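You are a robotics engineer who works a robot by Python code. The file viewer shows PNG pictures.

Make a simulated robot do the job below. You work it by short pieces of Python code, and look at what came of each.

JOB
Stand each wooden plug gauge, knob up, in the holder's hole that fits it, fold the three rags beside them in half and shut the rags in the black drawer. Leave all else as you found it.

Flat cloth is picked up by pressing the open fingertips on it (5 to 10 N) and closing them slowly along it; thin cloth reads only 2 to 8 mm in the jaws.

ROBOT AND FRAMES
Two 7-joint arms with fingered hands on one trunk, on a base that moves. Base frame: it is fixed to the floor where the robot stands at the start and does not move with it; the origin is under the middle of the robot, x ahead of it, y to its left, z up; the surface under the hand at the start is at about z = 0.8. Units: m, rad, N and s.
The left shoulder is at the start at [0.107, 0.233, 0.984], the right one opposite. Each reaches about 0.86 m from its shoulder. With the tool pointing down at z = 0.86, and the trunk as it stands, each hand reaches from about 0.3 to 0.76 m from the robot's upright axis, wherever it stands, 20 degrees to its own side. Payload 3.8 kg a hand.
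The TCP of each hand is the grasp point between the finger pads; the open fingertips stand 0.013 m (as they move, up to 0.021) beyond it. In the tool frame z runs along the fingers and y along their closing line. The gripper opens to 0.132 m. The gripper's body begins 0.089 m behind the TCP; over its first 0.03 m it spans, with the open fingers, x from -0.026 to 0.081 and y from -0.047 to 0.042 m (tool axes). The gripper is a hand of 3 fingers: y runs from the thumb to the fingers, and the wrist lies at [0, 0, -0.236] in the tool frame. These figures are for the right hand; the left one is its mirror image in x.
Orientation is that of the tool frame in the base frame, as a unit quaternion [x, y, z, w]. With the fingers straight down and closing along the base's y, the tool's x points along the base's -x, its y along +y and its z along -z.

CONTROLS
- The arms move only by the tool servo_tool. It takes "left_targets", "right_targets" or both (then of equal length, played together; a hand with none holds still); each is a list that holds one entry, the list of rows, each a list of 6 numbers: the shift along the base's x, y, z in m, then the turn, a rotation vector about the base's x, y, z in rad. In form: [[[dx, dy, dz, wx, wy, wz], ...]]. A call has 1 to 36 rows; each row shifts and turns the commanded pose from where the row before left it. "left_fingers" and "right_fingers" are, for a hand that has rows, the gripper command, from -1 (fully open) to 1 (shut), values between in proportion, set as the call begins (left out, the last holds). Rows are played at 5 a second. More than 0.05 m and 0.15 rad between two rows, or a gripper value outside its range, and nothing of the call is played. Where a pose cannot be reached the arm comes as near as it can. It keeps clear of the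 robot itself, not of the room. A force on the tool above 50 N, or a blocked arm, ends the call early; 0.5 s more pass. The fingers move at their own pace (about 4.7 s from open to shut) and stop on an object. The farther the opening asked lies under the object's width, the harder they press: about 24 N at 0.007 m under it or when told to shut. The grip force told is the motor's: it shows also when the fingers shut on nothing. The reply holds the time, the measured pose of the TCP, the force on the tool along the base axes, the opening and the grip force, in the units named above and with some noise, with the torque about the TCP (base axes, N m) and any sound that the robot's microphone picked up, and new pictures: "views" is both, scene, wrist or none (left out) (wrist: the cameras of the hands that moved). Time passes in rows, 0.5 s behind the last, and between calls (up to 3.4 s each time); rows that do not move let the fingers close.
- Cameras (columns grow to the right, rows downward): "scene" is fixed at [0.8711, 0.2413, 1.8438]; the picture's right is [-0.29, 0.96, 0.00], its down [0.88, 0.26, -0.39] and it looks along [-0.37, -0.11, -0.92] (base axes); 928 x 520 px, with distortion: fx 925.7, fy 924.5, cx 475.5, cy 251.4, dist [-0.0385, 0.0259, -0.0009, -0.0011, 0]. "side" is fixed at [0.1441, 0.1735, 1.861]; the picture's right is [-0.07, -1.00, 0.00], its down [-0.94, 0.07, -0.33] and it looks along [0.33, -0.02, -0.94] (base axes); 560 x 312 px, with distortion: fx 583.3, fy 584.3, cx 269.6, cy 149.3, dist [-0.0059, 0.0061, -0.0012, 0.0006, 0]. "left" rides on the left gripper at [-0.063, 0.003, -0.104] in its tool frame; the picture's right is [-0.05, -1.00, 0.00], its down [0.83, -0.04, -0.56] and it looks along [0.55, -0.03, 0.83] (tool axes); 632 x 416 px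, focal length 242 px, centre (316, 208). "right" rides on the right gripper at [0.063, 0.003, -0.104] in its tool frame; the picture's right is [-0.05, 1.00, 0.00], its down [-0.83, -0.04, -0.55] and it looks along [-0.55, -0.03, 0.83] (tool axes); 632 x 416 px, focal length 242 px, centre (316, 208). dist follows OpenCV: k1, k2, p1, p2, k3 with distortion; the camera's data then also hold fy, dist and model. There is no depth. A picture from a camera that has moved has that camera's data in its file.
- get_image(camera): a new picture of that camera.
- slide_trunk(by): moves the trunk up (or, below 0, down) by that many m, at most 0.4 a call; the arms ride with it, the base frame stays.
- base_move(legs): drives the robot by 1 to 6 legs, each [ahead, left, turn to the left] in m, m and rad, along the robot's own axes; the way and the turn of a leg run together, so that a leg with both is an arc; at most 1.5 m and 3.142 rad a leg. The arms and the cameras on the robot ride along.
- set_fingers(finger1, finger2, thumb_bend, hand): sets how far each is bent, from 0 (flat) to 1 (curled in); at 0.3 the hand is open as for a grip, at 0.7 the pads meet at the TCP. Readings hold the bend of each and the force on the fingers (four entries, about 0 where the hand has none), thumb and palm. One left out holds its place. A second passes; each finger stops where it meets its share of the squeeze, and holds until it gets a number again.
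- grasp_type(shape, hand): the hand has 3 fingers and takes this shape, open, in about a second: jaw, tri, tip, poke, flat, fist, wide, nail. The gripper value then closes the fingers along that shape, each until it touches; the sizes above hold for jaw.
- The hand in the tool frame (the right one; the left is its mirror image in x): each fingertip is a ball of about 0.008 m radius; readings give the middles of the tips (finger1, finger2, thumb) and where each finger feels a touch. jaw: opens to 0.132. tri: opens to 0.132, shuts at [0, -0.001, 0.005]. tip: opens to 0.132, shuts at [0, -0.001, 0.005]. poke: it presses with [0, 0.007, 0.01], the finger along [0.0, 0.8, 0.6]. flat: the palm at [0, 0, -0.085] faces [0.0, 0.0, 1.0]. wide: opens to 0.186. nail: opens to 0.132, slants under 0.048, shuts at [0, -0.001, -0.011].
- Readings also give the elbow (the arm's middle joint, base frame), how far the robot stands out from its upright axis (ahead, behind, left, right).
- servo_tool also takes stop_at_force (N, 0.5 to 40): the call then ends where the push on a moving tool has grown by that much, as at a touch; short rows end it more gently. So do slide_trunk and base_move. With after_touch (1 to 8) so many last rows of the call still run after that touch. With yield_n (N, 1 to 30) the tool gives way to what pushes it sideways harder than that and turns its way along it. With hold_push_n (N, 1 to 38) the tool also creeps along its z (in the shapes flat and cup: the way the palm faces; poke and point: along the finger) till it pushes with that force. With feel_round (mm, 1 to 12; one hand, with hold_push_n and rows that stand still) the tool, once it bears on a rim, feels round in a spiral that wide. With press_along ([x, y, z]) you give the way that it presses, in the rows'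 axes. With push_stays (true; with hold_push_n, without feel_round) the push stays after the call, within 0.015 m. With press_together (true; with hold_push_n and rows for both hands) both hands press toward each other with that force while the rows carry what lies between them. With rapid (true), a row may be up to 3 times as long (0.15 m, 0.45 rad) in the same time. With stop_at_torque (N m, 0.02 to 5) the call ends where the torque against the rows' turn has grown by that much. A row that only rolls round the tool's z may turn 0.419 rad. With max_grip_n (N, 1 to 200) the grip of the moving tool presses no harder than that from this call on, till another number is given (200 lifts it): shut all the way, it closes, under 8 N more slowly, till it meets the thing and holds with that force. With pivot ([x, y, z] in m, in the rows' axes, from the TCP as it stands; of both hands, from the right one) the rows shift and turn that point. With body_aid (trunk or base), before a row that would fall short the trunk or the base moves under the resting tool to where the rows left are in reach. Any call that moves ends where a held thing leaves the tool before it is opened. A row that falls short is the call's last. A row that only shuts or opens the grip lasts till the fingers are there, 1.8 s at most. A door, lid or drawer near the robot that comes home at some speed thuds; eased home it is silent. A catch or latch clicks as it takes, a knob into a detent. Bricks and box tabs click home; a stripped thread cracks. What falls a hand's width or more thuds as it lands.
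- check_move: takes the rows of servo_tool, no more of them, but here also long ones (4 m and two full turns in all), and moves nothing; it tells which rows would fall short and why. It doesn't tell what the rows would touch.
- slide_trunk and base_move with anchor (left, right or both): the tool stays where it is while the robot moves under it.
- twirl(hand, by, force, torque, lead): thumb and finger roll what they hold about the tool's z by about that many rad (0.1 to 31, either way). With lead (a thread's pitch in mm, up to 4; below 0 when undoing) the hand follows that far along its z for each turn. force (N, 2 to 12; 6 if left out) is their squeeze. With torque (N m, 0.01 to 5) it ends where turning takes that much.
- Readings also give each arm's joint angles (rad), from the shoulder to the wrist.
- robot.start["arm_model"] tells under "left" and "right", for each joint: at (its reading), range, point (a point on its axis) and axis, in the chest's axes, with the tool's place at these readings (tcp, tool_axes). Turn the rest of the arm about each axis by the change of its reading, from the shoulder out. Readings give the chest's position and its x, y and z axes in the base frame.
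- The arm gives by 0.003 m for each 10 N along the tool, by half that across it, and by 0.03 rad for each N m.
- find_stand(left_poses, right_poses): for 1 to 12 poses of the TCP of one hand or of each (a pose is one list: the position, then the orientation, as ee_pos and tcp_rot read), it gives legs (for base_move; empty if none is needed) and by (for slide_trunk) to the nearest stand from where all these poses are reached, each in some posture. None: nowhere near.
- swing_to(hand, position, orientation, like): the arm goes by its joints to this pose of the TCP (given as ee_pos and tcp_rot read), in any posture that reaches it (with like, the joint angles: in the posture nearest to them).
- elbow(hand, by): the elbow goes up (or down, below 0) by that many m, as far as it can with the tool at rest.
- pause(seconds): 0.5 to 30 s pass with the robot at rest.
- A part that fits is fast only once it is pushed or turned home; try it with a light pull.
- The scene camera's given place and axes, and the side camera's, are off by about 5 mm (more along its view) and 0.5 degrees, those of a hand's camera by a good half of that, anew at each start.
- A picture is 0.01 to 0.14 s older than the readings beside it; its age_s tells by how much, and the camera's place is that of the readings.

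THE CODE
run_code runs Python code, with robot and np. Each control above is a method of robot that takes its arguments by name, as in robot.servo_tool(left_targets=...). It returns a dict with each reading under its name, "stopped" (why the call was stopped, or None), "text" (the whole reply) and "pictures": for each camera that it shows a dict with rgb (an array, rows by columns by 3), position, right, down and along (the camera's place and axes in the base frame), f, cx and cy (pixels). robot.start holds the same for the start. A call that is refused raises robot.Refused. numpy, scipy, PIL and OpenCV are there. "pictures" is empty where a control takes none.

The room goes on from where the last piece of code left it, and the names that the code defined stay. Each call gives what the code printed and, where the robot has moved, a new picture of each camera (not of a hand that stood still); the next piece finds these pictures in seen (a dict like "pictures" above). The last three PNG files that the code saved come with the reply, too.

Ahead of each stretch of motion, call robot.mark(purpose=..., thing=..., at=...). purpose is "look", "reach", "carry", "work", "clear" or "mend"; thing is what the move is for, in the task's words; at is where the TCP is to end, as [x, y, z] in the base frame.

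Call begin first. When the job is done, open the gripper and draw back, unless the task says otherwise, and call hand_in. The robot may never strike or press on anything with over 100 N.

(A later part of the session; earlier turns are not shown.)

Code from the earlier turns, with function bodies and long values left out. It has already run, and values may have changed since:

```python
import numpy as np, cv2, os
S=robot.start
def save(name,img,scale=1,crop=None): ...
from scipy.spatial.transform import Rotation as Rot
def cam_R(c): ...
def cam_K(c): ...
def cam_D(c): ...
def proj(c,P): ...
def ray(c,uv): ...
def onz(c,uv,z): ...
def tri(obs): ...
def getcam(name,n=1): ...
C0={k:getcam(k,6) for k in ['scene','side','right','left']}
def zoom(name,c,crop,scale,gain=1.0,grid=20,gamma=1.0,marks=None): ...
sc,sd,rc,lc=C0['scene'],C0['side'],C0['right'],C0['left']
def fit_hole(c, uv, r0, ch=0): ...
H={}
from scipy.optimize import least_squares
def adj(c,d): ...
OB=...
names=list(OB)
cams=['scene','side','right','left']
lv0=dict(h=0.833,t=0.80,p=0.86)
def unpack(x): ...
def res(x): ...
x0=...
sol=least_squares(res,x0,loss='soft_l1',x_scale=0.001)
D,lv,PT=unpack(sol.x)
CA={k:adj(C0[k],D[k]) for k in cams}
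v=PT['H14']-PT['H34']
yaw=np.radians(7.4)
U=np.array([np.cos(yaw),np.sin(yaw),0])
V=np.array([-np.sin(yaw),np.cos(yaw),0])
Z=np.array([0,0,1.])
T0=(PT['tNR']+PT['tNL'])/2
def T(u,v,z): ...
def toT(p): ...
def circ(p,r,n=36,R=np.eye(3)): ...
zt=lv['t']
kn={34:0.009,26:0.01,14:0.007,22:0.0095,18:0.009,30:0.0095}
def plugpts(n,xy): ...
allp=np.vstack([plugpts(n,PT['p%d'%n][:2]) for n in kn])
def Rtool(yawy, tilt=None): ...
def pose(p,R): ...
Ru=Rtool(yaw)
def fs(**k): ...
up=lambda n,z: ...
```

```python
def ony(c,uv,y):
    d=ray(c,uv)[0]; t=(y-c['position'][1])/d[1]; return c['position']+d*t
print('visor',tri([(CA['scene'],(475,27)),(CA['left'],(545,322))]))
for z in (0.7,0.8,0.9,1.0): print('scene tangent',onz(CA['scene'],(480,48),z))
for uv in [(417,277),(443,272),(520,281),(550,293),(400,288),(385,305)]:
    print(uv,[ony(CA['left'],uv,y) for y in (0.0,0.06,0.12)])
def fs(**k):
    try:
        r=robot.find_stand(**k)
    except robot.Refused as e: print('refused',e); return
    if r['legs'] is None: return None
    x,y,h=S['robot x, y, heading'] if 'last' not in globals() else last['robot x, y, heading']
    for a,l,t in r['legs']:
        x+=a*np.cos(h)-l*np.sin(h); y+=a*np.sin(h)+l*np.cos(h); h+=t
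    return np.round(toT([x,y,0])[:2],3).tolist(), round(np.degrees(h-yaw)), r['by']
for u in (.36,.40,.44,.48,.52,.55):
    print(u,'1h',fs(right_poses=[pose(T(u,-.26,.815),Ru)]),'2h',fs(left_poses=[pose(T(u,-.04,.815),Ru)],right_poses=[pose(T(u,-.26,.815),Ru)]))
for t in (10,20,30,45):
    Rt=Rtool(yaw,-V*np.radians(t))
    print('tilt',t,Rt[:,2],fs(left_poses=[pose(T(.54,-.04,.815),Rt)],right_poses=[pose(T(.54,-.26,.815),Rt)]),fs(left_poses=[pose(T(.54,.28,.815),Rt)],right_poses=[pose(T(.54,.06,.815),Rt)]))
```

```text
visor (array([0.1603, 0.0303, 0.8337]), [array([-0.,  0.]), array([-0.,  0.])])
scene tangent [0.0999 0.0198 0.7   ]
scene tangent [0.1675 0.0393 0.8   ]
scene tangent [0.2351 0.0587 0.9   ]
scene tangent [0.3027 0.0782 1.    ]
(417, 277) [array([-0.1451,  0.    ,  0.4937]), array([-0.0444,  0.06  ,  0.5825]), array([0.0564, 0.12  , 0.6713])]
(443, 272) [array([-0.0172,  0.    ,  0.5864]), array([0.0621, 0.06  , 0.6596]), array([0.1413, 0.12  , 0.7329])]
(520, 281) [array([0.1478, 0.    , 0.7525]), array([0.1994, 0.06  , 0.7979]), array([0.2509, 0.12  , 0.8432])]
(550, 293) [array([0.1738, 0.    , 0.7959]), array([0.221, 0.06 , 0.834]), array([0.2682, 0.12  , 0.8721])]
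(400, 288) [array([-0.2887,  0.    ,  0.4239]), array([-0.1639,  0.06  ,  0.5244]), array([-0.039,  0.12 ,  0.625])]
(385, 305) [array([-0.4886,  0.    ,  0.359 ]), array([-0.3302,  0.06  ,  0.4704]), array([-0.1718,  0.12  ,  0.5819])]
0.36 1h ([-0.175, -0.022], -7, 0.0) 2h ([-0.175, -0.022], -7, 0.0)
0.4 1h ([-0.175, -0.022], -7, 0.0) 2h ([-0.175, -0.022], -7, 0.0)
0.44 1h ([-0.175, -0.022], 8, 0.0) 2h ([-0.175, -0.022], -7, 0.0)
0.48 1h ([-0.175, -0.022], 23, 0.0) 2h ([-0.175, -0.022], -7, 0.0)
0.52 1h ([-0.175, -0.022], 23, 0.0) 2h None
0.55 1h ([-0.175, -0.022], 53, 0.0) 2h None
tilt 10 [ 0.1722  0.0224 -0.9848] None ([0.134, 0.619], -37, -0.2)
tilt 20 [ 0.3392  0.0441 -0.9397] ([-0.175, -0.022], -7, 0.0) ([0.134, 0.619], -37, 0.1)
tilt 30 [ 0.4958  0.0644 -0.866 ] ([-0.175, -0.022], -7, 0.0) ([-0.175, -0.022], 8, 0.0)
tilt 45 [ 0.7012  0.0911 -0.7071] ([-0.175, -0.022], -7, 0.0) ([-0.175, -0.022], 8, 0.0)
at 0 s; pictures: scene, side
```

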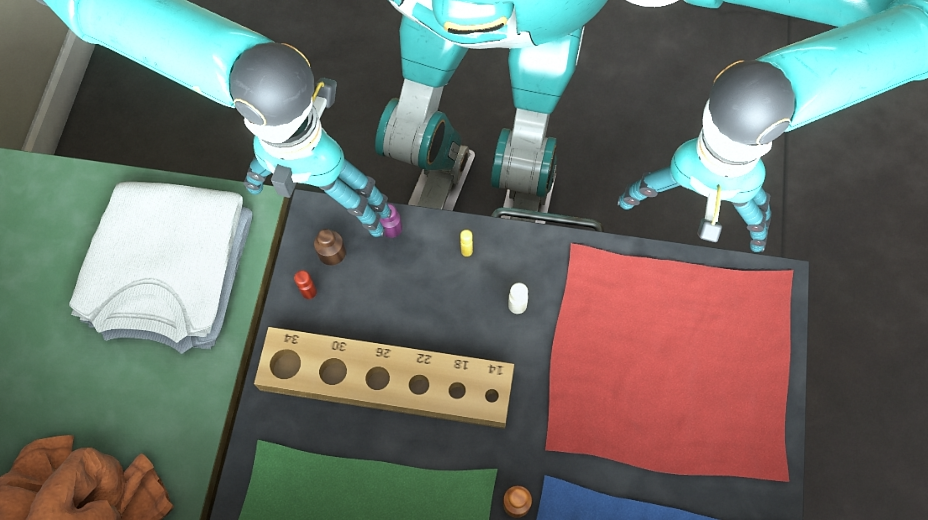

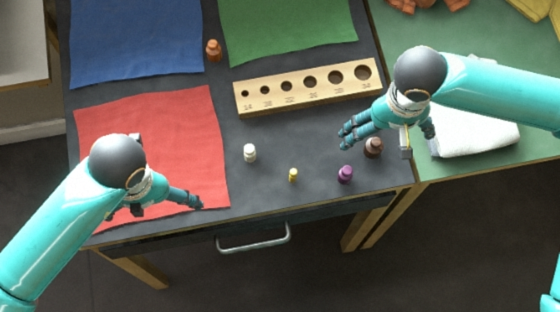

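```python
last=S
def tp(r,h): return np.array(r[h+'_ee_pos']),Rot.from_quat(r[h+'_tcp_rot']).as_matrix()
def tips(r,h):
    p,R=tp(r,h); return p+np.array(r[h+'_fingertips'])@R.T
def sph(c,p,r,n=40):
    d=p-c['position']; d/=np.linalg.norm(d); a=np.cross(d,[0,0,1.]); a/=np.linalg.norm(a); b=np.cross(d,a)
    return proj(c,circ(p,r,n,np.c_[a,b,d]))
for h,nm in (('right','a.png'),('left','b.png')):
    p,R=tp(S,h); c=C0[h]
    print(h,R.T@(c['position']-p),cam_R(c)@R)
    m=np.vstack([sph(c,t,0.008) for t in tips(S,h)])
    zoom(nm,c,(90,120,560,300),4,gamma=0.8,marks=m)
m=np.vstack([sph(CA['scene'],t,0.008,20) for h in('right','left') for t in tips(S,h)])
zoom('c.png',sc,(230,150,790,270),3.5,marks=m,grid=40)
# arm model
AM=S['arm_model']
def fk(h,q):
    m=AM[h]; R=np.eye(3); t=np.zeros(3); pts=[]
    for i in range(7):
        a=np.array(m['axis'][i]); a=a/np.linalg.norm(a); p=np.array(m['point'][i]); pts.append(R@p+t)
        Ri=Rot.from_rotvec(a*(q[i]-m['at'][i])).as_matrix(); t=t+R@(p-Ri@p); R=R@Ri
    return R@np.array(m['tcp'])+t, R@np.array(m['tool_axes']).T, np.array(pts)
p,R,pts=fk('right',AM['right']['at']); Rc=np.array(S['chest axes']).T
print(Rc@p+S['chest position'],Rc@R,(pts@Rc.T+S['chest position']))
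print(np.linalg.norm(pts[3]-pts[1]),np.linalg.norm(pts[5]-pts[3]))
```

```text
right [ 0.0615  0.0034 -0.1044] [[-0.0518  0.9987  0.0014]
 [-0.8314 -0.0424 -0.554 ]
 [-0.5532 -0.0298  0.8325]]
left [-0.0623  0.004  -0.1046] [[-0.0526 -0.9986 -0.0004]
 [ 0.8303 -0.0435 -0.5556]
 [ 0.5548 -0.0296  0.8315]]
[ 0.4936 -0.0516  0.9125] [[-1.     -0.0002  0.0047]
 [-0.0002  1.      0.0049]
 [-0.0047  0.0049 -1.    ]] [[ 0.0759 -0.1739  0.9674]
 [ 0.106  -0.2323  0.9886]
 [ 0.1885 -0.27    1.0221]
 [ 0.3917 -0.3309  1.1047]
 [ 0.4419 -0.2474  1.1261]
 [ 0.4925 -0.0528  1.1488]
 [ 0.4927 -0.0525  1.0938]]
0.32374131648586346 0.2990836337882767
at 0 s; pictures: a.png, b.png, c.png
```

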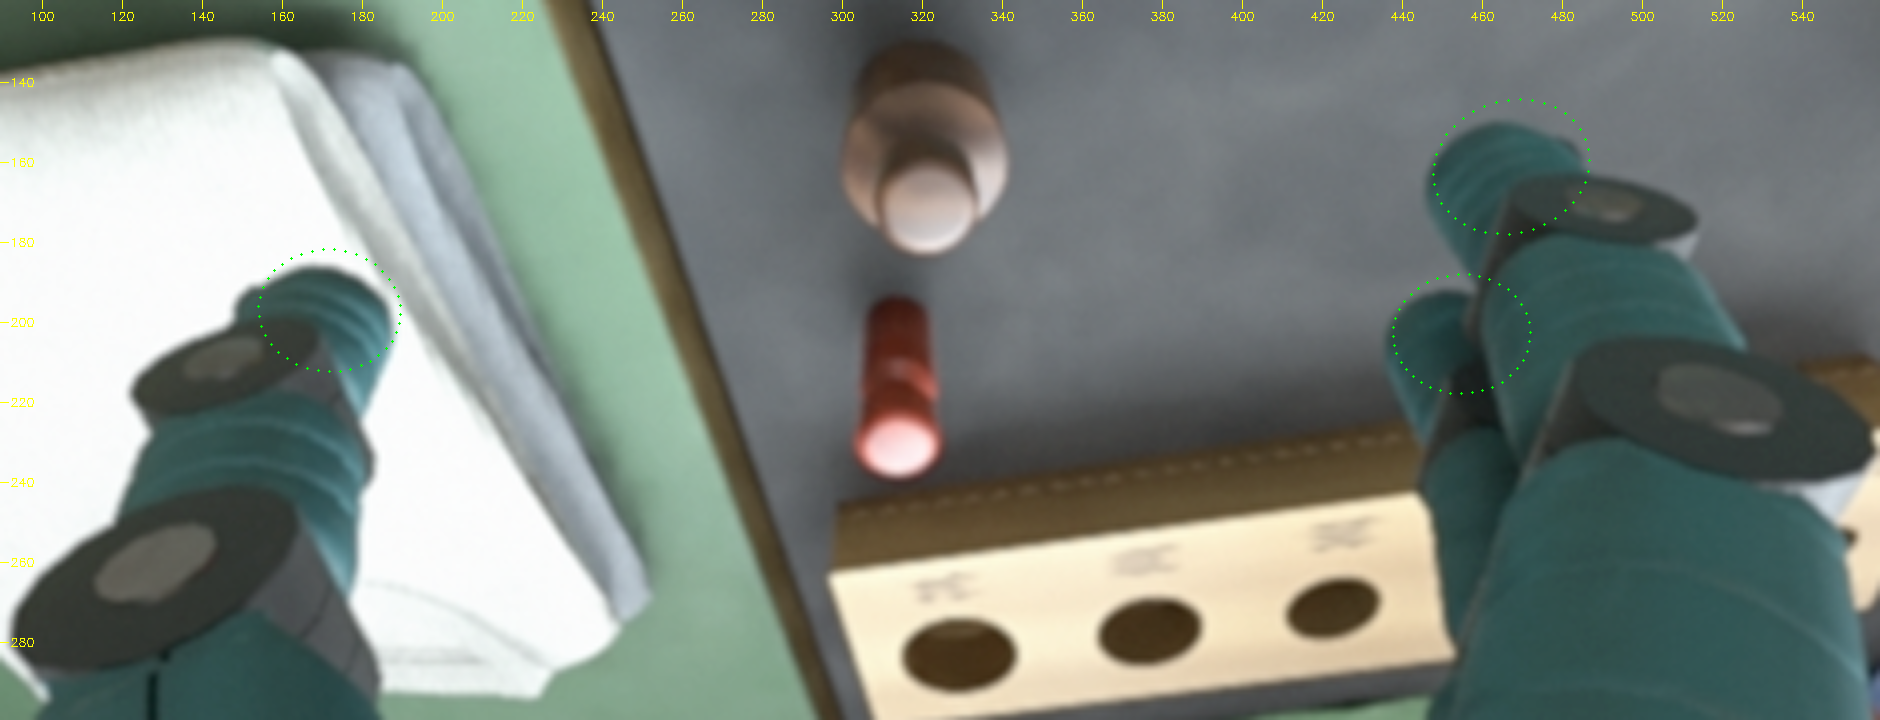

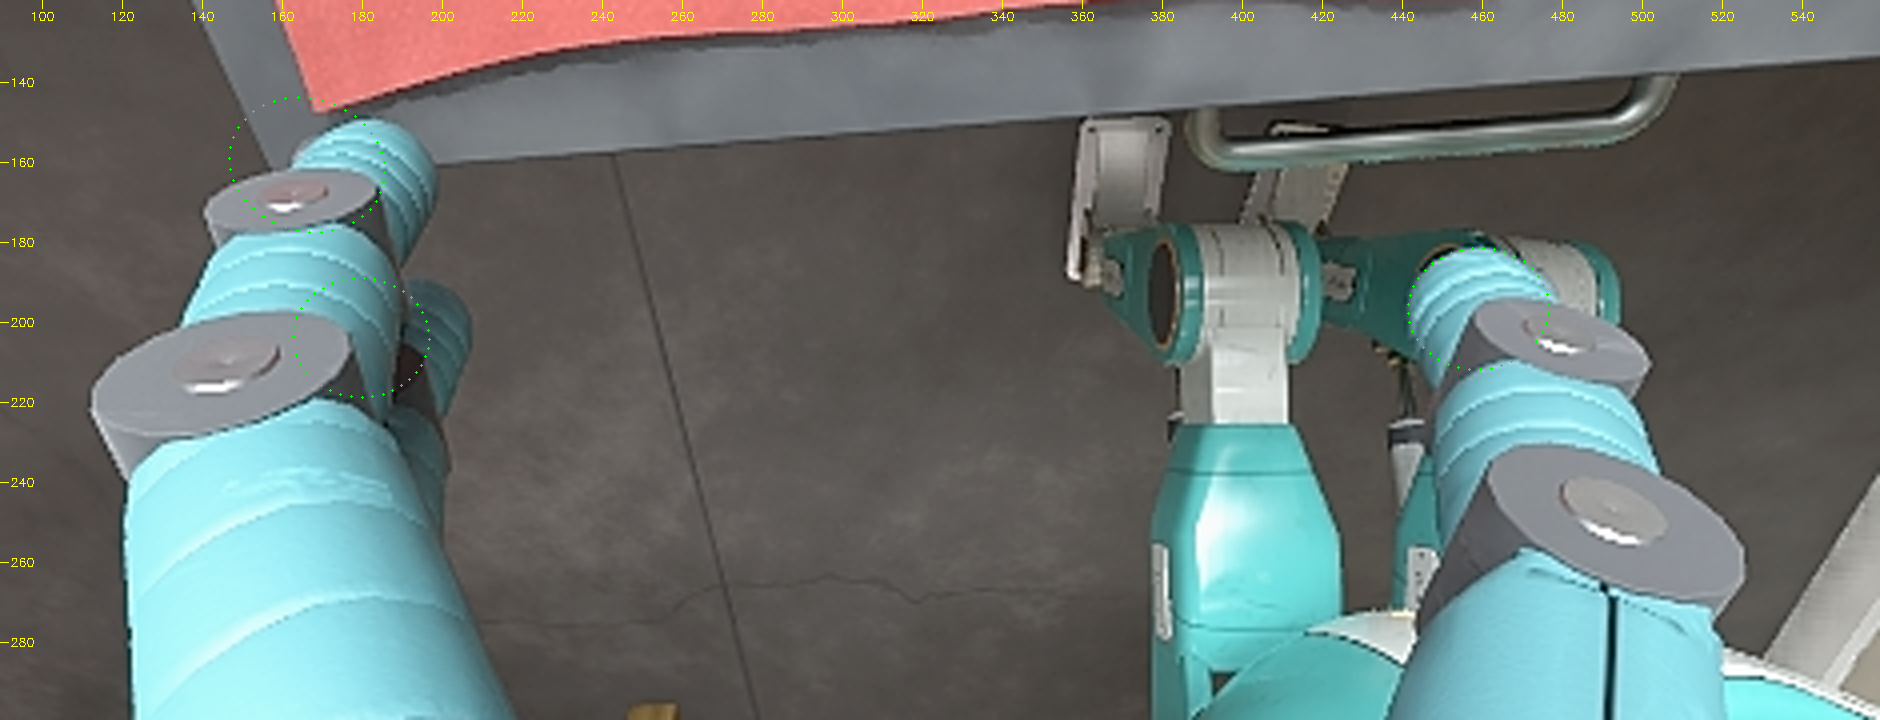

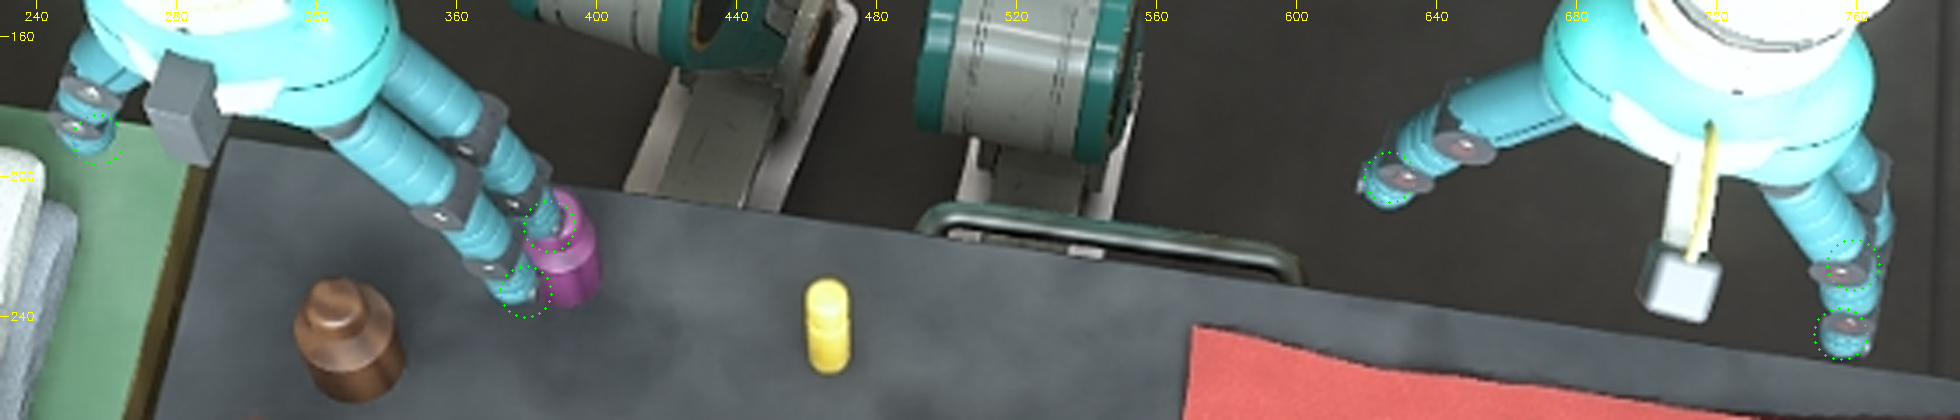

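```python
from scipy.ndimage import map_coordinates
def edge_along(img,p,d,w=4,step=0.1):
    s=np.arange(-w,w+1e-6,step); q=p+s[:,None]*d; t=np.array([-d[1],d[0]])
    v=np.stack([np.mean([map_coordinates(img[...,k],[q[:,1]+o*t[1],q[:,0]+o*t[0]],order=1,mode='nearest') for o in(-.7,0,.7)],0) for k in range(3)],1)
    from scipy.ndimage import gaussian_filter1d
    g=np.linalg.norm(gaussian_filter1d(v,0.7/step,axis=0,order=1,mode='nearest'),axis=1)/step
    i=np.argmax(g); return q[i],g[i]
# nominal mounts (told)
def mount_nom(h):
    s=1 if h=='right' else -1
    return np.array([0.063*s,0.003,-0.104])
MT={}
for h in('right','left'):
    p,R=tp(S,h); c=S['pictures'][h]; MT[h]=(R.T@(c['position']-p),cam_R(c)@R)
print(MT)
arcs={'right':[(2,(169,202),16.5,(-115,10)),(0,(464,167),17,(-200,-70)),(1,(452,206),15,(-200,-95))],
      'left':[(2,(459,197),16,(-200,-70)),(0,(181,165),16.5,(-120,20)),(1,(192,205),15,(-80,20))]}
EP={}
for h in arcs:
    img=C0[h]['rgb'].astype(float); EP[h]=[]
    for k,ctr,r,(a0,a1) in arcs[h]:
        pts=[]
        for a in np.radians(np.arange(a0,a1,8)):
            d=np.array([np.cos(a),np.sin(a)]); q,g=edge_along(img,np.array(ctr)+r*d,d,3); pts.append(q)
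        EP[h].append((k,np.array(pts)))
    zoom('a.png' if h=='right' else 'b.png',C0[h],(130,130,510,240),5,gamma=0.8,marks=np.vstack([p for k,p in EP[h]]))
rs=[robot.get_image(camera='right') for i in range(10)]
print(rs[0].keys())
for r in rs[:4]:
    c=r['pictures']['right']; print(c['position'],c['along'],r.get('right_ee_pos'),r.get('right_fingertips'))
```

```text
{'right': (array([ 0.0615,  0.0034, -0.1044]), array([[-0.0518,  0.9987,  0.0014],
       [-0.8314, -0.0424, -0.554 ],
       [-0.5532, -0.0298,  0.8325]])), 'left': (array([-0.0623,  0.004 , -0.1046]), array([[-0.0526, -0.9986, -0.0004],
       [ 0.8303, -0.0435, -0.5556],
       [ 0.5548, -0.0296,  0.8315]]))}
dict_keys(['stopped', 'text', 'taken', 'pictures'])
[ 0.4315 -0.0487  1.0165] [ 0.5582 -0.0248 -0.8293] None None
[ 0.4315 -0.0487  1.0165] [ 0.5582 -0.0248 -0.8293] None None
[ 0.4315 -0.0487  1.0165] [ 0.5582 -0.0248 -0.8293] None None
[ 0.4315 -0.0487  1.0165] [ 0.5582 -0.0248 -0.8293] None None
at 0 s; pictures: a.png, b.png
```

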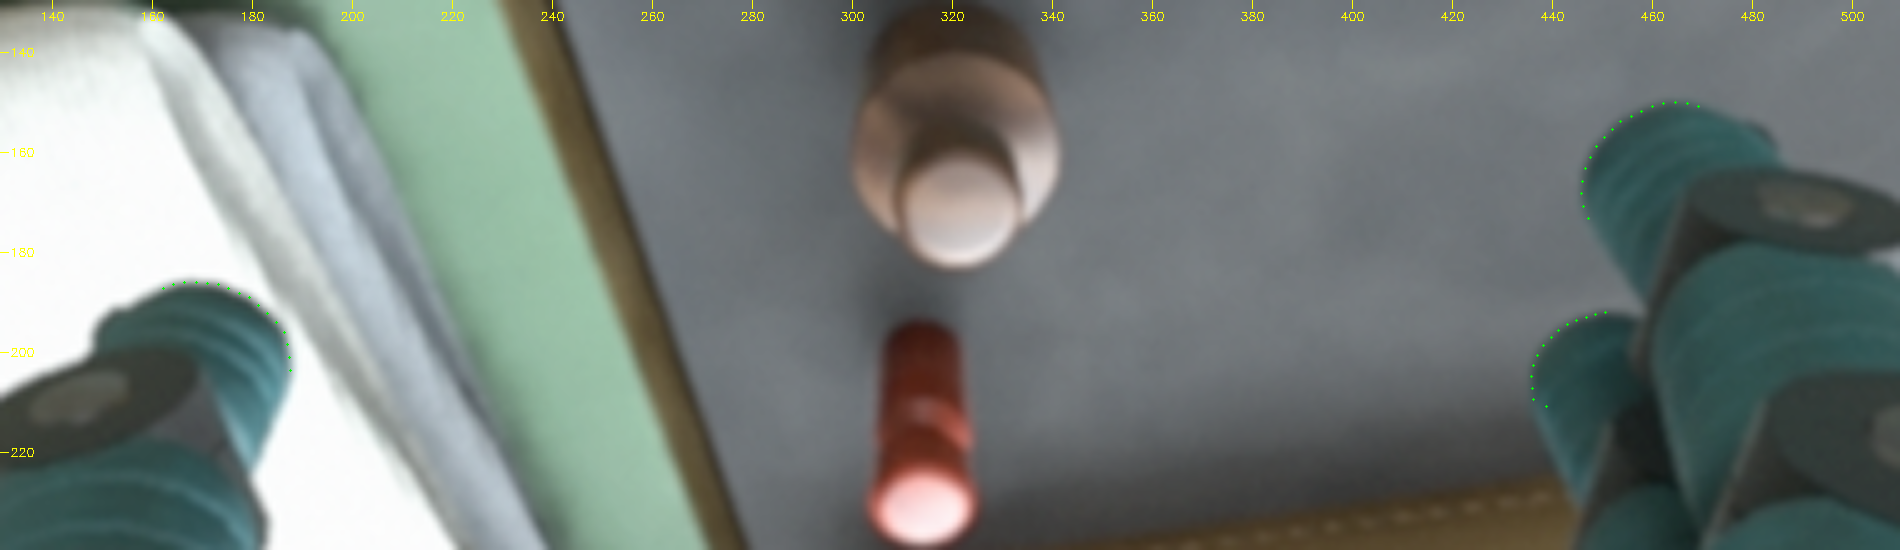

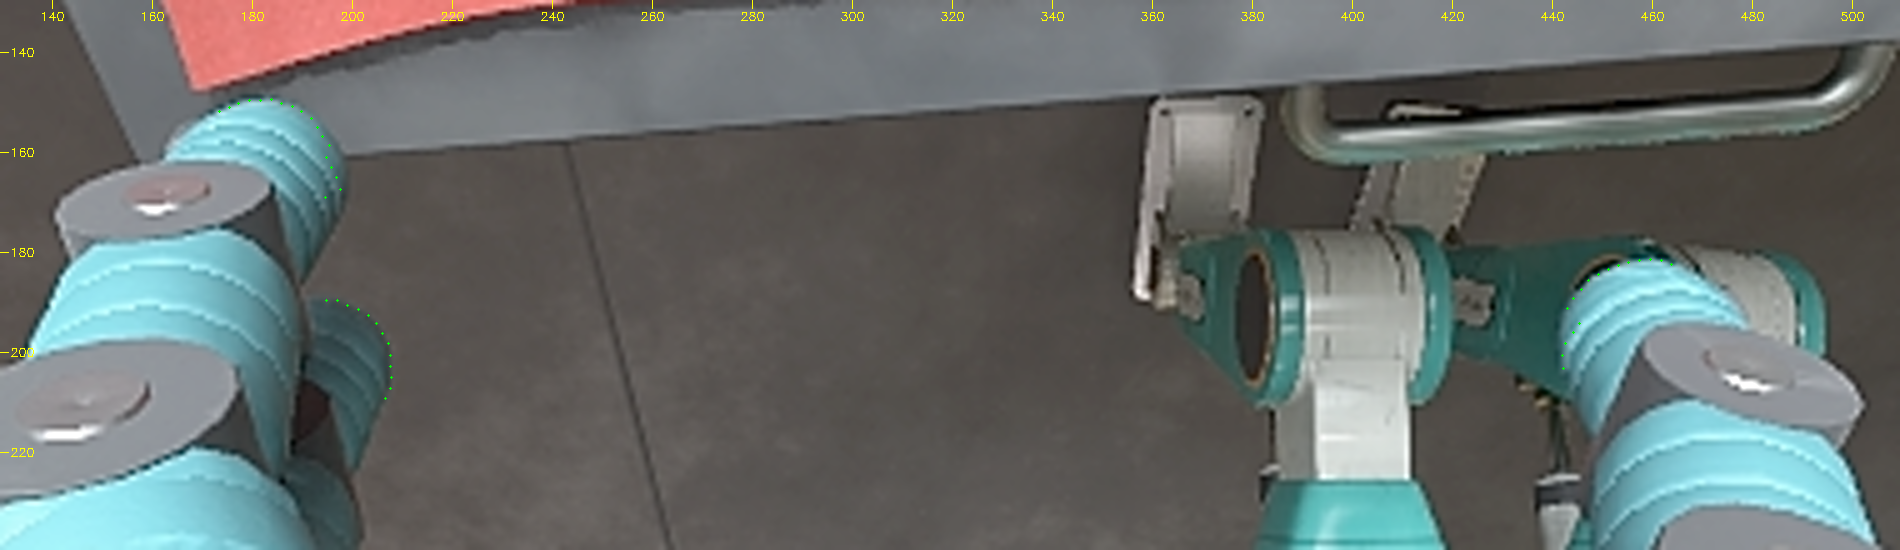

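```python
TIP0={'right':np.array([[0.012,0.0738,0.0053],[-0.012,0.0738,0.0053],[0,-0.0751,0.0045]]),'left':np.array([[-0.012,0.0738,0.0053],[0.012,0.0738,0.0053],[0,-0.0751,0.0045]])}
Rm_r=MT['right'][1]; Rm_l=MT['left'][1]
MN={'right':(np.array([0.063,0.003,-0.104]),Rm_r),'left':(np.array([-0.063,0.003,-0.104]),Rm_l)}
def toolcam(h,d):
    R=MN[h][1]@Rot.from_rotvec(d[3:]).as_matrix().T
    return dict(position=MN[h][0]+d[:3],right=R[0],down=R[1],along=R[2],f=241.5,cx=316.,cy=208.)
def resm(x):
    r=[]
    for i,h in enumerate(('right','left')):
        d=x[6*i:6*i+6]; c=toolcam(h,d)
        r+=list(d[:3]/0.003)+list(d[3:]/0.005)
        for j,(k,pts) in enumerate(EP[h]):
            dt=x[13+9*i+3*k:16+9*i+3*k]
            v=TIP0[h][k]+dt-c['position']; dd=ray(c,pts)
            r+=list((np.linalg.norm(np.cross(dd,v),axis=1)-x[12])/0.0003)
    r+=list(x[13:]/0.0003); r.append((x[12]-0.008)/0.0005)
    return np.array(r)
x0=np.r_[np.zeros(12),0.008,np.zeros(18)]
s=least_squares(resm,x0,loss='soft_l1',x_scale=0.001); print(s.x[:6],s.x[6:12],s.x[12],s.x[13:].reshape(-1,3),np.std(s.fun))
MD={'right':s.x[:6].copy(),'left':s.x[6:12].copy()}
```

```text
[ 0.0002  0.0015  0.0008 -0.0022 -0.0002 -0.0009] [-0.0024  0.0035 -0.0068 -0.0013  0.001   0.0093] 0.007686049753104125 [[-0.0004 -0.0001 -0.    ]
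 [ 0.0003  0.0001  0.0001]
 [ 0.     -0.     -0.    ]
 [ 0.0002  0.0003 -0.0002]
 [-0.0001 -0.0004  0.0002]
 [-0.0001  0.     -0.    ]] 1.0305892383963706
at 0 s; pictures: none, as the robot has not moved
```

```python
from scipy.spatial.transform import Slerp
CH0=(np.array(S['chest position']),np.array(S['chest axes']).T)
def chest_at(u,v,hd=0.,ch=CH0):
    Rz=Rot.from_rotvec([0,0,yaw+hd]).as_matrix(); return T(u,v,0)+Rz@ch[0], Rz@ch[1]
def ik(h,p,R,ch,q0,elbow_up=0.0):
    pc=ch[1].T@(p-ch[0]); Rc=ch[1].T@R; rg=np.array(AM[h]['range']); mid=rg.mean(1); hw=(rg[:,1]-rg[:,0])/2
    def f(q):
        a,b,pts=fk(h,q); u_,s_,vt_=np.linalg.svd(b); b=u_@vt_
        return np.r_[(a-pc)*1000,Rot.from_matrix(b@Rc.T).as_rotvec()*300,(q-q0)*0.3,((q-mid)/hw)**5*1.0]
    s=least_squares(f,np.clip(q0,rg[:,0]+1e-3,rg[:,1]-1e-3),bounds=(rg[:,0],rg[:,1]),max_nfev=60)
    return s.x,np.linalg.norm(s.fun[:3]),np.linalg.norm(s.fun[3:6])/300
def simpath(h,q,ch,way,verbose=True):
    p,R,_=fk(h,q); p=ch[1]@p+ch[0]; R=Rot.from_matrix(ch[1]@R).as_matrix()
    for nm,p1,R1 in way:
        sl=Slerp([0,1],Rot.from_matrix([R,R1])); worst=0
        for t in np.linspace(0,1,5)[1:]:
            q,e,er=ik(h,p+(p1-p)*t,sl(t).as_matrix(),ch,q); worst=max(worst,e)
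        p,R=p1,R1
        if verbose: print(h,nm,np.round(q,2),'err',round(worst,1),'elbow',toT(ch[1]@fk(h,q)[2][3]+ch[0]))
    return q
Rn=Rtool(yaw+np.pi)
ch=chest_at(-0.27,-0.08)
for nm,Rr in(('+u',Ru),('-u',Rn)):
    print(nm)
    simpath('right',np.array(S['right_joint angles']),ch,[(n,up(n,z),Rr) for n,z in [('p18',.855),('H18',.9),('p26',.855),('H26',.9),('p34',.855),('H34',.9)]])
    simpath('left',np.array(S['left_joint angles']),ch,[(n,up(n,z),Rr) for n,z in [('p22',.855),('H22',.9),('p14',.855),('H14',.9),('p30',.855),('H30',.9)]])
```

```text
+u
right p18 [ 2.35  1.47 -1.4   2.27  1.94 -1.55  1.31] err 0.0 elbow [ 0.0304 -0.5521  1.0863]
right H18 [ 2.5   0.78 -1.45  1.56  1.96 -1.61  1.32] err 0.0 elbow [ 0.1312 -0.3561  1.1142]
right p26 [ 2.34  1.18 -1.19  2.49  2.01 -1.54  1.85] err 0.0 elbow [ 0.0919 -0.4837  1.0883]
right H26 [ 2.48  1.03 -1.47  1.74  1.97 -1.61  1.24] err 0.0 elbow [ 0.1079 -0.4369  1.1125]
right p34 [ 2.31  1.46 -1.27  2.44  1.99 -1.56  1.51] err 0.0 elbow [ 0.0332 -0.5509  1.0835]
right H34 [ 2.45  1.32 -1.49  1.84  1.96 -1.64  1.05] err 0.0 elbow [ 0.06   -0.5152  1.1046]
left p22 [ 2.41  1.02 -1.36  2.17 -1.21  1.51 -1.46] err 0.0 elbow [0.1148 0.2757 1.0976]
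left H22 [ 2.53  0.68 -1.47  1.47 -1.17  1.6  -1.81] err 0.0 elbow [0.1332 0.1639 1.1167]
left p14 [ 2.45  0.75 -1.3   2.17 -1.2   1.5  -1.19] err 0.0 elbow [0.1367 0.1925 1.1017]
left H14 [ 2.5   0.92 -1.47  1.67 -1.17  1.6  -1.86] err 0.0 elbow [0.1199 0.2413 1.1165]
left p30 [ 2.41  0.86 -1.59  1.28 -1.23  1.55 -2.22] err 0.0 elbow [0.1352 0.2282 1.0864]
left H30 [ 2.57  0.36 -1.48  1.1  -1.16  1.62 -1.85] err 0.0 elbow [0.1223 0.0608 1.1094]
-u
right p18 [ 2.34  1.47 -1.38  2.27  1.94 -1.56 -1.83] err 0.0 elbow [ 0.031  -0.5524  1.0842]
right H18 [ 2.5   0.78 -1.45  1.56  1.96 -1.61 -1.82] err 0.0 elbow [ 0.1314 -0.3562  1.1137]
right p26 [ 2.34  1.18 -1.18  2.49  2.01 -1.54 -1.29] err 0.0 elbow [ 0.0924 -0.4837  1.0871]
right H26 [ 2.48  1.03 -1.46  1.74  1.96 -1.61 -1.9 ] err 0.0 elbow [ 0.1082 -0.4371  1.1118]
right p34 [ 2.31  1.46 -1.26  2.44  1.99 -1.56 -1.63] err 0.0 elbow [ 0.0333 -0.551   1.0832]
right H34 [ 2.45  1.32 -1.48  1.84  1.95 -1.64 -2.09] err 0.0 elbow [ 0.0604 -0.5154  1.1035]
left p22 [ 2.43  1.02 -1.38  2.17 -1.2   1.5   1.67] err 0.0 elbow [0.1134 0.2758 1.1009]
left H22 [ 2.53  0.68 -1.47  1.47 -1.16  1.6   1.33] err 0.0 elbow [0.133  0.164  1.1172]
left p14 [ 2.46  0.76 -1.31  2.17 -1.2   1.49  1.95] err 0.0 elbow [0.1361 0.1927 1.1032]
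left H14 [ 2.5   0.92 -1.48  1.67 -1.17  1.6   1.28] err 0.0 elbow [0.1196 0.2414 1.1171]
left p30 [ 2.42  0.86 -1.61  1.28 -1.22  1.54  0.91] err 0.0 elbow [0.1343 0.2276 1.0894]
left H30 [ 2.57  0.36 -1.48  1.1  -1.15  1.62  1.29] err 0.0 elbow [0.1221 0.0609 1.1101]
at 0 s; pictures: none, as the robot has not moved
```

```python
LOG=[]
def show(r,hands=('left','right')):
    for h in hands:
        if h+'_ee_pos' not in r: continue
        p,R=tp(r,h)
        print(h,'T',toT(p),'z-axis',np.array([R[:,2]@U,R[:,2]@V,R[2,2]]),'y-head',round(np.degrees(np.arctan2(R[:,1]@V,R[:,1]@U)),1),'F(uvz)',np.round([np.dot(r[h+'_ft_force'],a) for a in(U,V,Z)],1),'gap',r[h+'_finger_gap'],'grip',r[h+'_finger_force'],'ff',r[h+'_finger forces'],'q',np.round(r[h+'_joint angles'],2))
    print('t',r['time_s'],'stopped',r['stopped'])
def upd(r):
    global last
    n=dict(last); n.update(r); last=n; LOG.append(r); return r
def base_to(u,v,hd=0.,**k):
    x,y,h=last['robot x, y, heading']; g=T(u,v,0); dh=yaw+hd-h; a=-(h+dh/2)
    d=np.array([[np.cos(a),-np.sin(a)],[np.sin(a),np.cos(a)]])@(g[:2]-[x,y])
    r=upd(robot.base_move(legs=[[float(d[0]),float(d[1]),float(dh)]],**k))
    x,y,h=r['robot x, y, heading']; print('base',toT([x,y,0])[:2],np.degrees(h-yaw)); return r
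robot.mark(purpose='reach',thing='wooden plug gauges',at=T(0.209,-0.132,0.9125).tolist())
r=base_to(-0.285,-0.08); print(r['text']); show(r)
```

```text
base [-0.2842 -0.0794] -0.23802756086471052
time_s: 1.7
left_ee_pos: [0.4664, 0.4759, 0.9141]
left_tcp_rot: [-0.061, 0.998, -0.001, 0.002]
left_ft_force: [0.5, -0.5, 0.1]
left_wrist_torque: [0.09, 0.08, 0.0]
left_finger_gap: 0.1318
left_finger_force: 0.0
left_shape: jaw
left_bend: [0.3, 0.3, 0.3]
left_finger forces: [0.1, 0.1, 0.0, 0.1, 0.0, 0.1]
left_fingertips: [[-0.0125, 0.0736, 0.0054], [0.012, 0.0733, 0.005], [-0.0003, -0.0749, 0.005]]
left_joint angles: [2.217, 1.923, -1.178, 2.145, -1.119, 1.78, -0.78]
left_elbow: [0.222, 0.6329, 1.0752]
right_ee_pos: [0.619, 0.0906, 0.9123]
right_tcp_rot: [-0.064, 0.998, 0.003, 0.002]
right_ft_force: [0.1, 0.1, -0.2]
right_wrist_torque: [-0.04, 0.01, 0.0]
right_finger_gap: 0.1318
right_finger_force: 0.1
right_shape: jaw
right_bend: [0.3, 0.3, 0.3]
right_finger forces: [0.0, 0.1, 0.0, 0.0, 0.0, 0.0]
right_fingertips: [[0.0118, 0.0737, 0.0055], [-0.012, 0.074, 0.0053], [-0.0001, -0.0754, 0.0043]]
right_joint angles: [2.443, 0.942, -1.353, 1.695, 1.941, -1.677, -0.255]
right_elbow: [0.5531, -0.2, 1.1051]
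trunk travel left (down, up): [-0.275, 0.207]
robot x, y, heading: [0.1227, 0.077, 0.125]
stands out: [0.54, 0.29, 0.61, 0.39]
chest position: [0.182, 0.0864, 0.9785]
chest axes: [[0.8225, 0.1055, -0.5589], [-0.1275, 0.9918, -0.0003], [0.5543, 0.0715, 0.8293]]
left T [0.108  0.2719 0.9141] z-axis [ 0.0039 -0.0023 -1.    ] y-head 89.6 F(uvz) [ 0.4 -0.6  0.1] gap 0.1318 grip 0.0 ff [0.1, 0.1, 0.0, 0.1, 0.0, 0.1] q [ 2.22  1.92 -1.18  2.14 -1.12  1.78 -0.78]
right T [ 0.2097 -0.1298  0.9123] z-axis [ 0.0044  0.0057 -1.    ] y-head 89.9 F(uvz) [ 0.1  0.1 -0.2] gap 0.1318 grip 0.1 ff [0.0, 0.1, 0.0, 0.0, 0.0, 0.0] q [ 2.44  0.94 -1.35  1.7   1.94 -1.68 -0.26]
t 1.7 stopped None
at 2 s; pictures: scene, right, left, side
```

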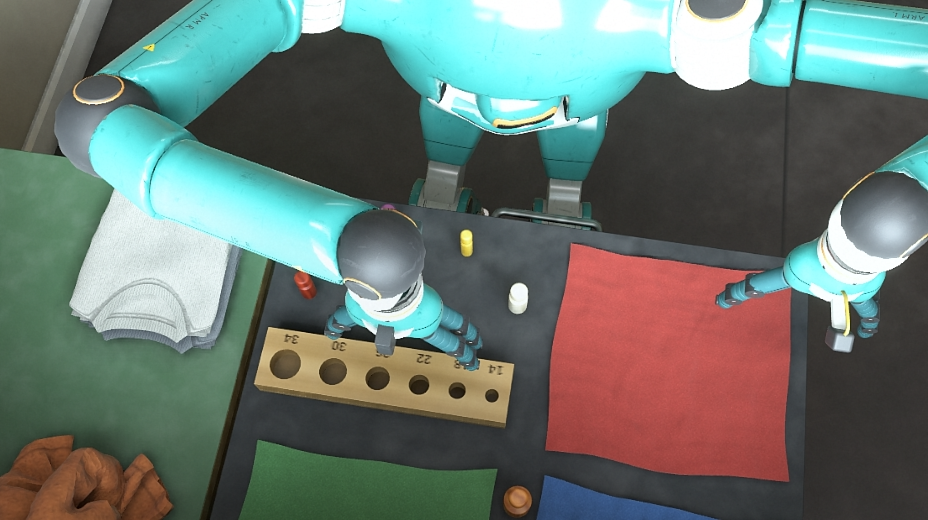

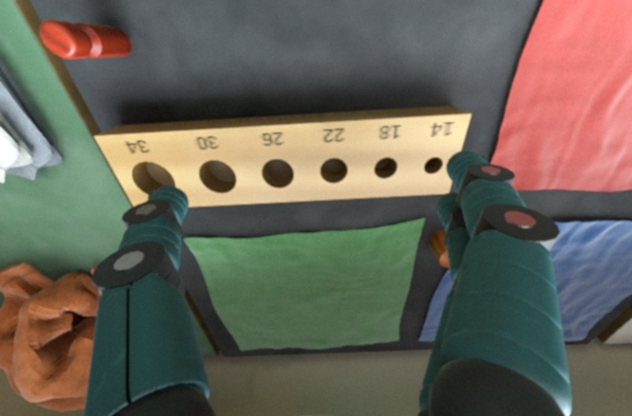

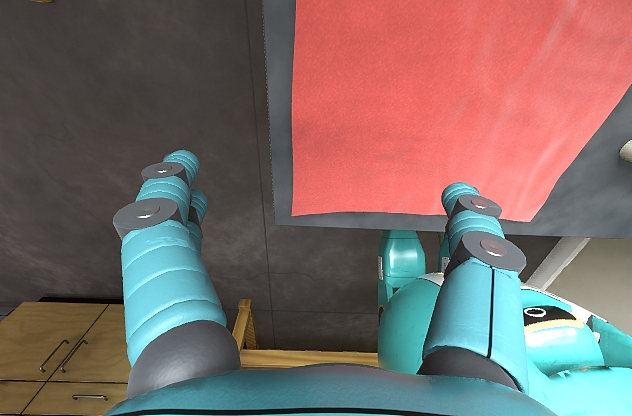

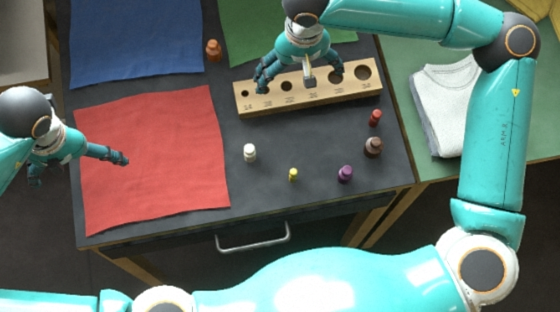

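```python
from scipy.ndimage import gaussian_filter1d
def told_tool(h,c):
    R=cam_R(c).T@MN[h][1]; u_,s_,vt_=np.linalg.svd(R); R=u_@vt_
    return np.array(c['position'])-R@MN[h][0],R
def cam_from_tool(h,p,R,rgb=None):
    t=toolcam(h,MD[h]); Rc=cam_R(t)@R.T
    return dict(position=p+R@t['position'],right=Rc[0],down=Rc[1],along=Rc[2],f=241.5,cx=316.,cy=208.,rgb=rgb)
HR={n:(n+1.15)/2000 for n in (34,30,26,22,18,14)}
def hole_curve(n): return circ(PT['H%d'%n],HR[n],32)
def seg(a,b,n): return np.array([a+(b-a)*t for t in np.linspace(0.06,0.94,n)])
def robot_mask(rgb):
    hsv=cv2.cvtColor(rgb,cv2.COLOR_RGB2HSV); m=((hsv[...,0]>80)&(hsv[...,0]<100)&(hsv[...,1]>50)).astype(np.uint8)
    m=cv2.morphologyEx(m,cv2.MORPH_OPEN,np.ones((3,3),np.uint8)); m=cv2.morphologyEx(m,cv2.MORPH_CLOSE,np.ones((35,35),np.uint8))
    return cv2.dilate(m,np.ones((9,9),np.uint8))>0
def model_pts(holes,edges=True):
    P=[];Tn=[];G=[]
    for n in holes:
        c=hole_curve(n); P+=list(c); Tn+=list(np.roll(c,-1,0)-np.roll(c,1,0)); G+=['H%d'%n]*len(c)
    if edges:
        for a,b,k in(('hNR','hNL',30),('hFR','hFL',30),('hNR','hFR',8),('hNL','hFL',8)):
            s=seg(PT[a],PT[b],k); P+=list(s); Tn+=[(PT[b]-PT[a])/100]*k; G+=[a+b]*k
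    return np.array(P),np.array(Tn),np.array(G)
def find_edges(c,P,Tn,w,mask=None,thr=6):
    img=c['rgb'].astype(float); uv=proj(c,P); t=proj(c,P+Tn*0.2)-uv; t/=np.linalg.norm(t,axis=1,keepdims=True); nrm=np.c_[-t[:,1],t[:,0]]
    s=np.arange(-w,w+1e-6,0.1); q=uv[:,None]+s[None,:,None]*nrm[:,None]
    v=np.stack([map_coordinates(img[...,k],[q[...,1],q[...,0]],order=1,mode='nearest') for k in range(3)],-1)
    g=np.linalg.norm(gaussian_filter1d(v,7,axis=1,order=1,mode='nearest'),axis=2)*10
    i=np.argmax(g,1); e=q[np.arange(len(P)),i]; gm=g.max(1)
    Hh,W=img.shape[:2]; ok=(gm>thr)&(i>2)&(i<len(s)-3)&(uv[:,0]>w)&(uv[:,0]<W-w)&(uv[:,1]>w)&(uv[:,1]<Hh-w)&((P-c['position'])@c['along']>0.02)
    if mask is not None: ok&=~mask[np.clip(uv[:,1].round().astype(int),0,Hh-1),np.clip(uv[:,0].round().astype(int),0,W-1)]
    return e,nrm,ok
ERR={'right':np.r_[-0.0026,-0.0047,0,0,0,0.],'left':np.zeros(6)}
def localise(h,c,holes,edges=True,d0=None,name=None,excl=None,ws=(8,5,3,2.5),crop=(0,0,632,416),scale=2.5,extra=None):
    p,R=told_tool(h,c); P,Tn,G=model_pts(holes,edges); mask=robot_mask(c['rgb'])
    if extra is not None: P=np.vstack([P.reshape(-1,3),extra[0]]); Tn=np.vstack([Tn.reshape(-1,3),extra[1]])
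    if excl is not None: mask=mask|excl
    d=np.array(ERR[h] if d0 is None else d0,float); dp=d.copy()
    mk=lambda d:cam_from_tool(h,p+d[:3],Rot.from_rotvec(d[3:]).as_matrix()@R,c['rgb'])
    for w in ws:
        e,nrm,ok=find_edges(mk(d),P,Tn,w,mask,thr=12)
        f=lambda x:np.r_[((proj(mk(x),P[ok])-e[ok])*nrm[ok]).sum(1)/(w/5),(x[:3]-dp[:3])/0.003,(x[3:]-dp[3:])/0.005]
        s=least_squares(f,d,loss='cauchy',x_scale=0.001); d=s.x
    cc=mk(d); rr=((proj(cc,P[ok])-e[ok])*nrm[ok]).sum(1)
    print(h,'err uvz mm',np.round(np.array([d[:3]@U,d[:3]@V,d[2]])*1000,1),'rot mrad',np.round(np.array([d[3:]@U,d[3:]@V,d[5]])*1000,1),'n',ok.sum(),'med px',np.round(np.median(abs(rr)),2))
    if name: zoom(name,cc,crop,scale,marks=proj(cc,P[ok]),grid=40)
    return cc,d
c=getcam('right',4)
cr1,d=localise('right',c,[34,30,26,22,18,14],name='a.png'); ERR['right']=d
print(told_tool('right',c),tp(last,'right'))
zoom('b.png',c,(150,200,632,380),4,gamma=0.7)
```

```text
right err uvz mm [-4.1 -4.2 -1.1] rot mrad [-0.2  5.8 -3.3] n 247 med px 0.44
(array([0.6207, 0.0913, 0.9126]), array([[-0.9918, -0.1273,  0.005 ],
       [-0.1273,  0.9918,  0.0065],
       [-0.0058,  0.0058, -1.    ]])) (array([0.619 , 0.0906, 0.9123]), array([[-0.9918, -0.1277,  0.0036],
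       [-0.1277,  0.9918,  0.0062],
       [-0.0044,  0.0057, -1.    ]]))
at 2 s; pictures: a.png, b.png
```

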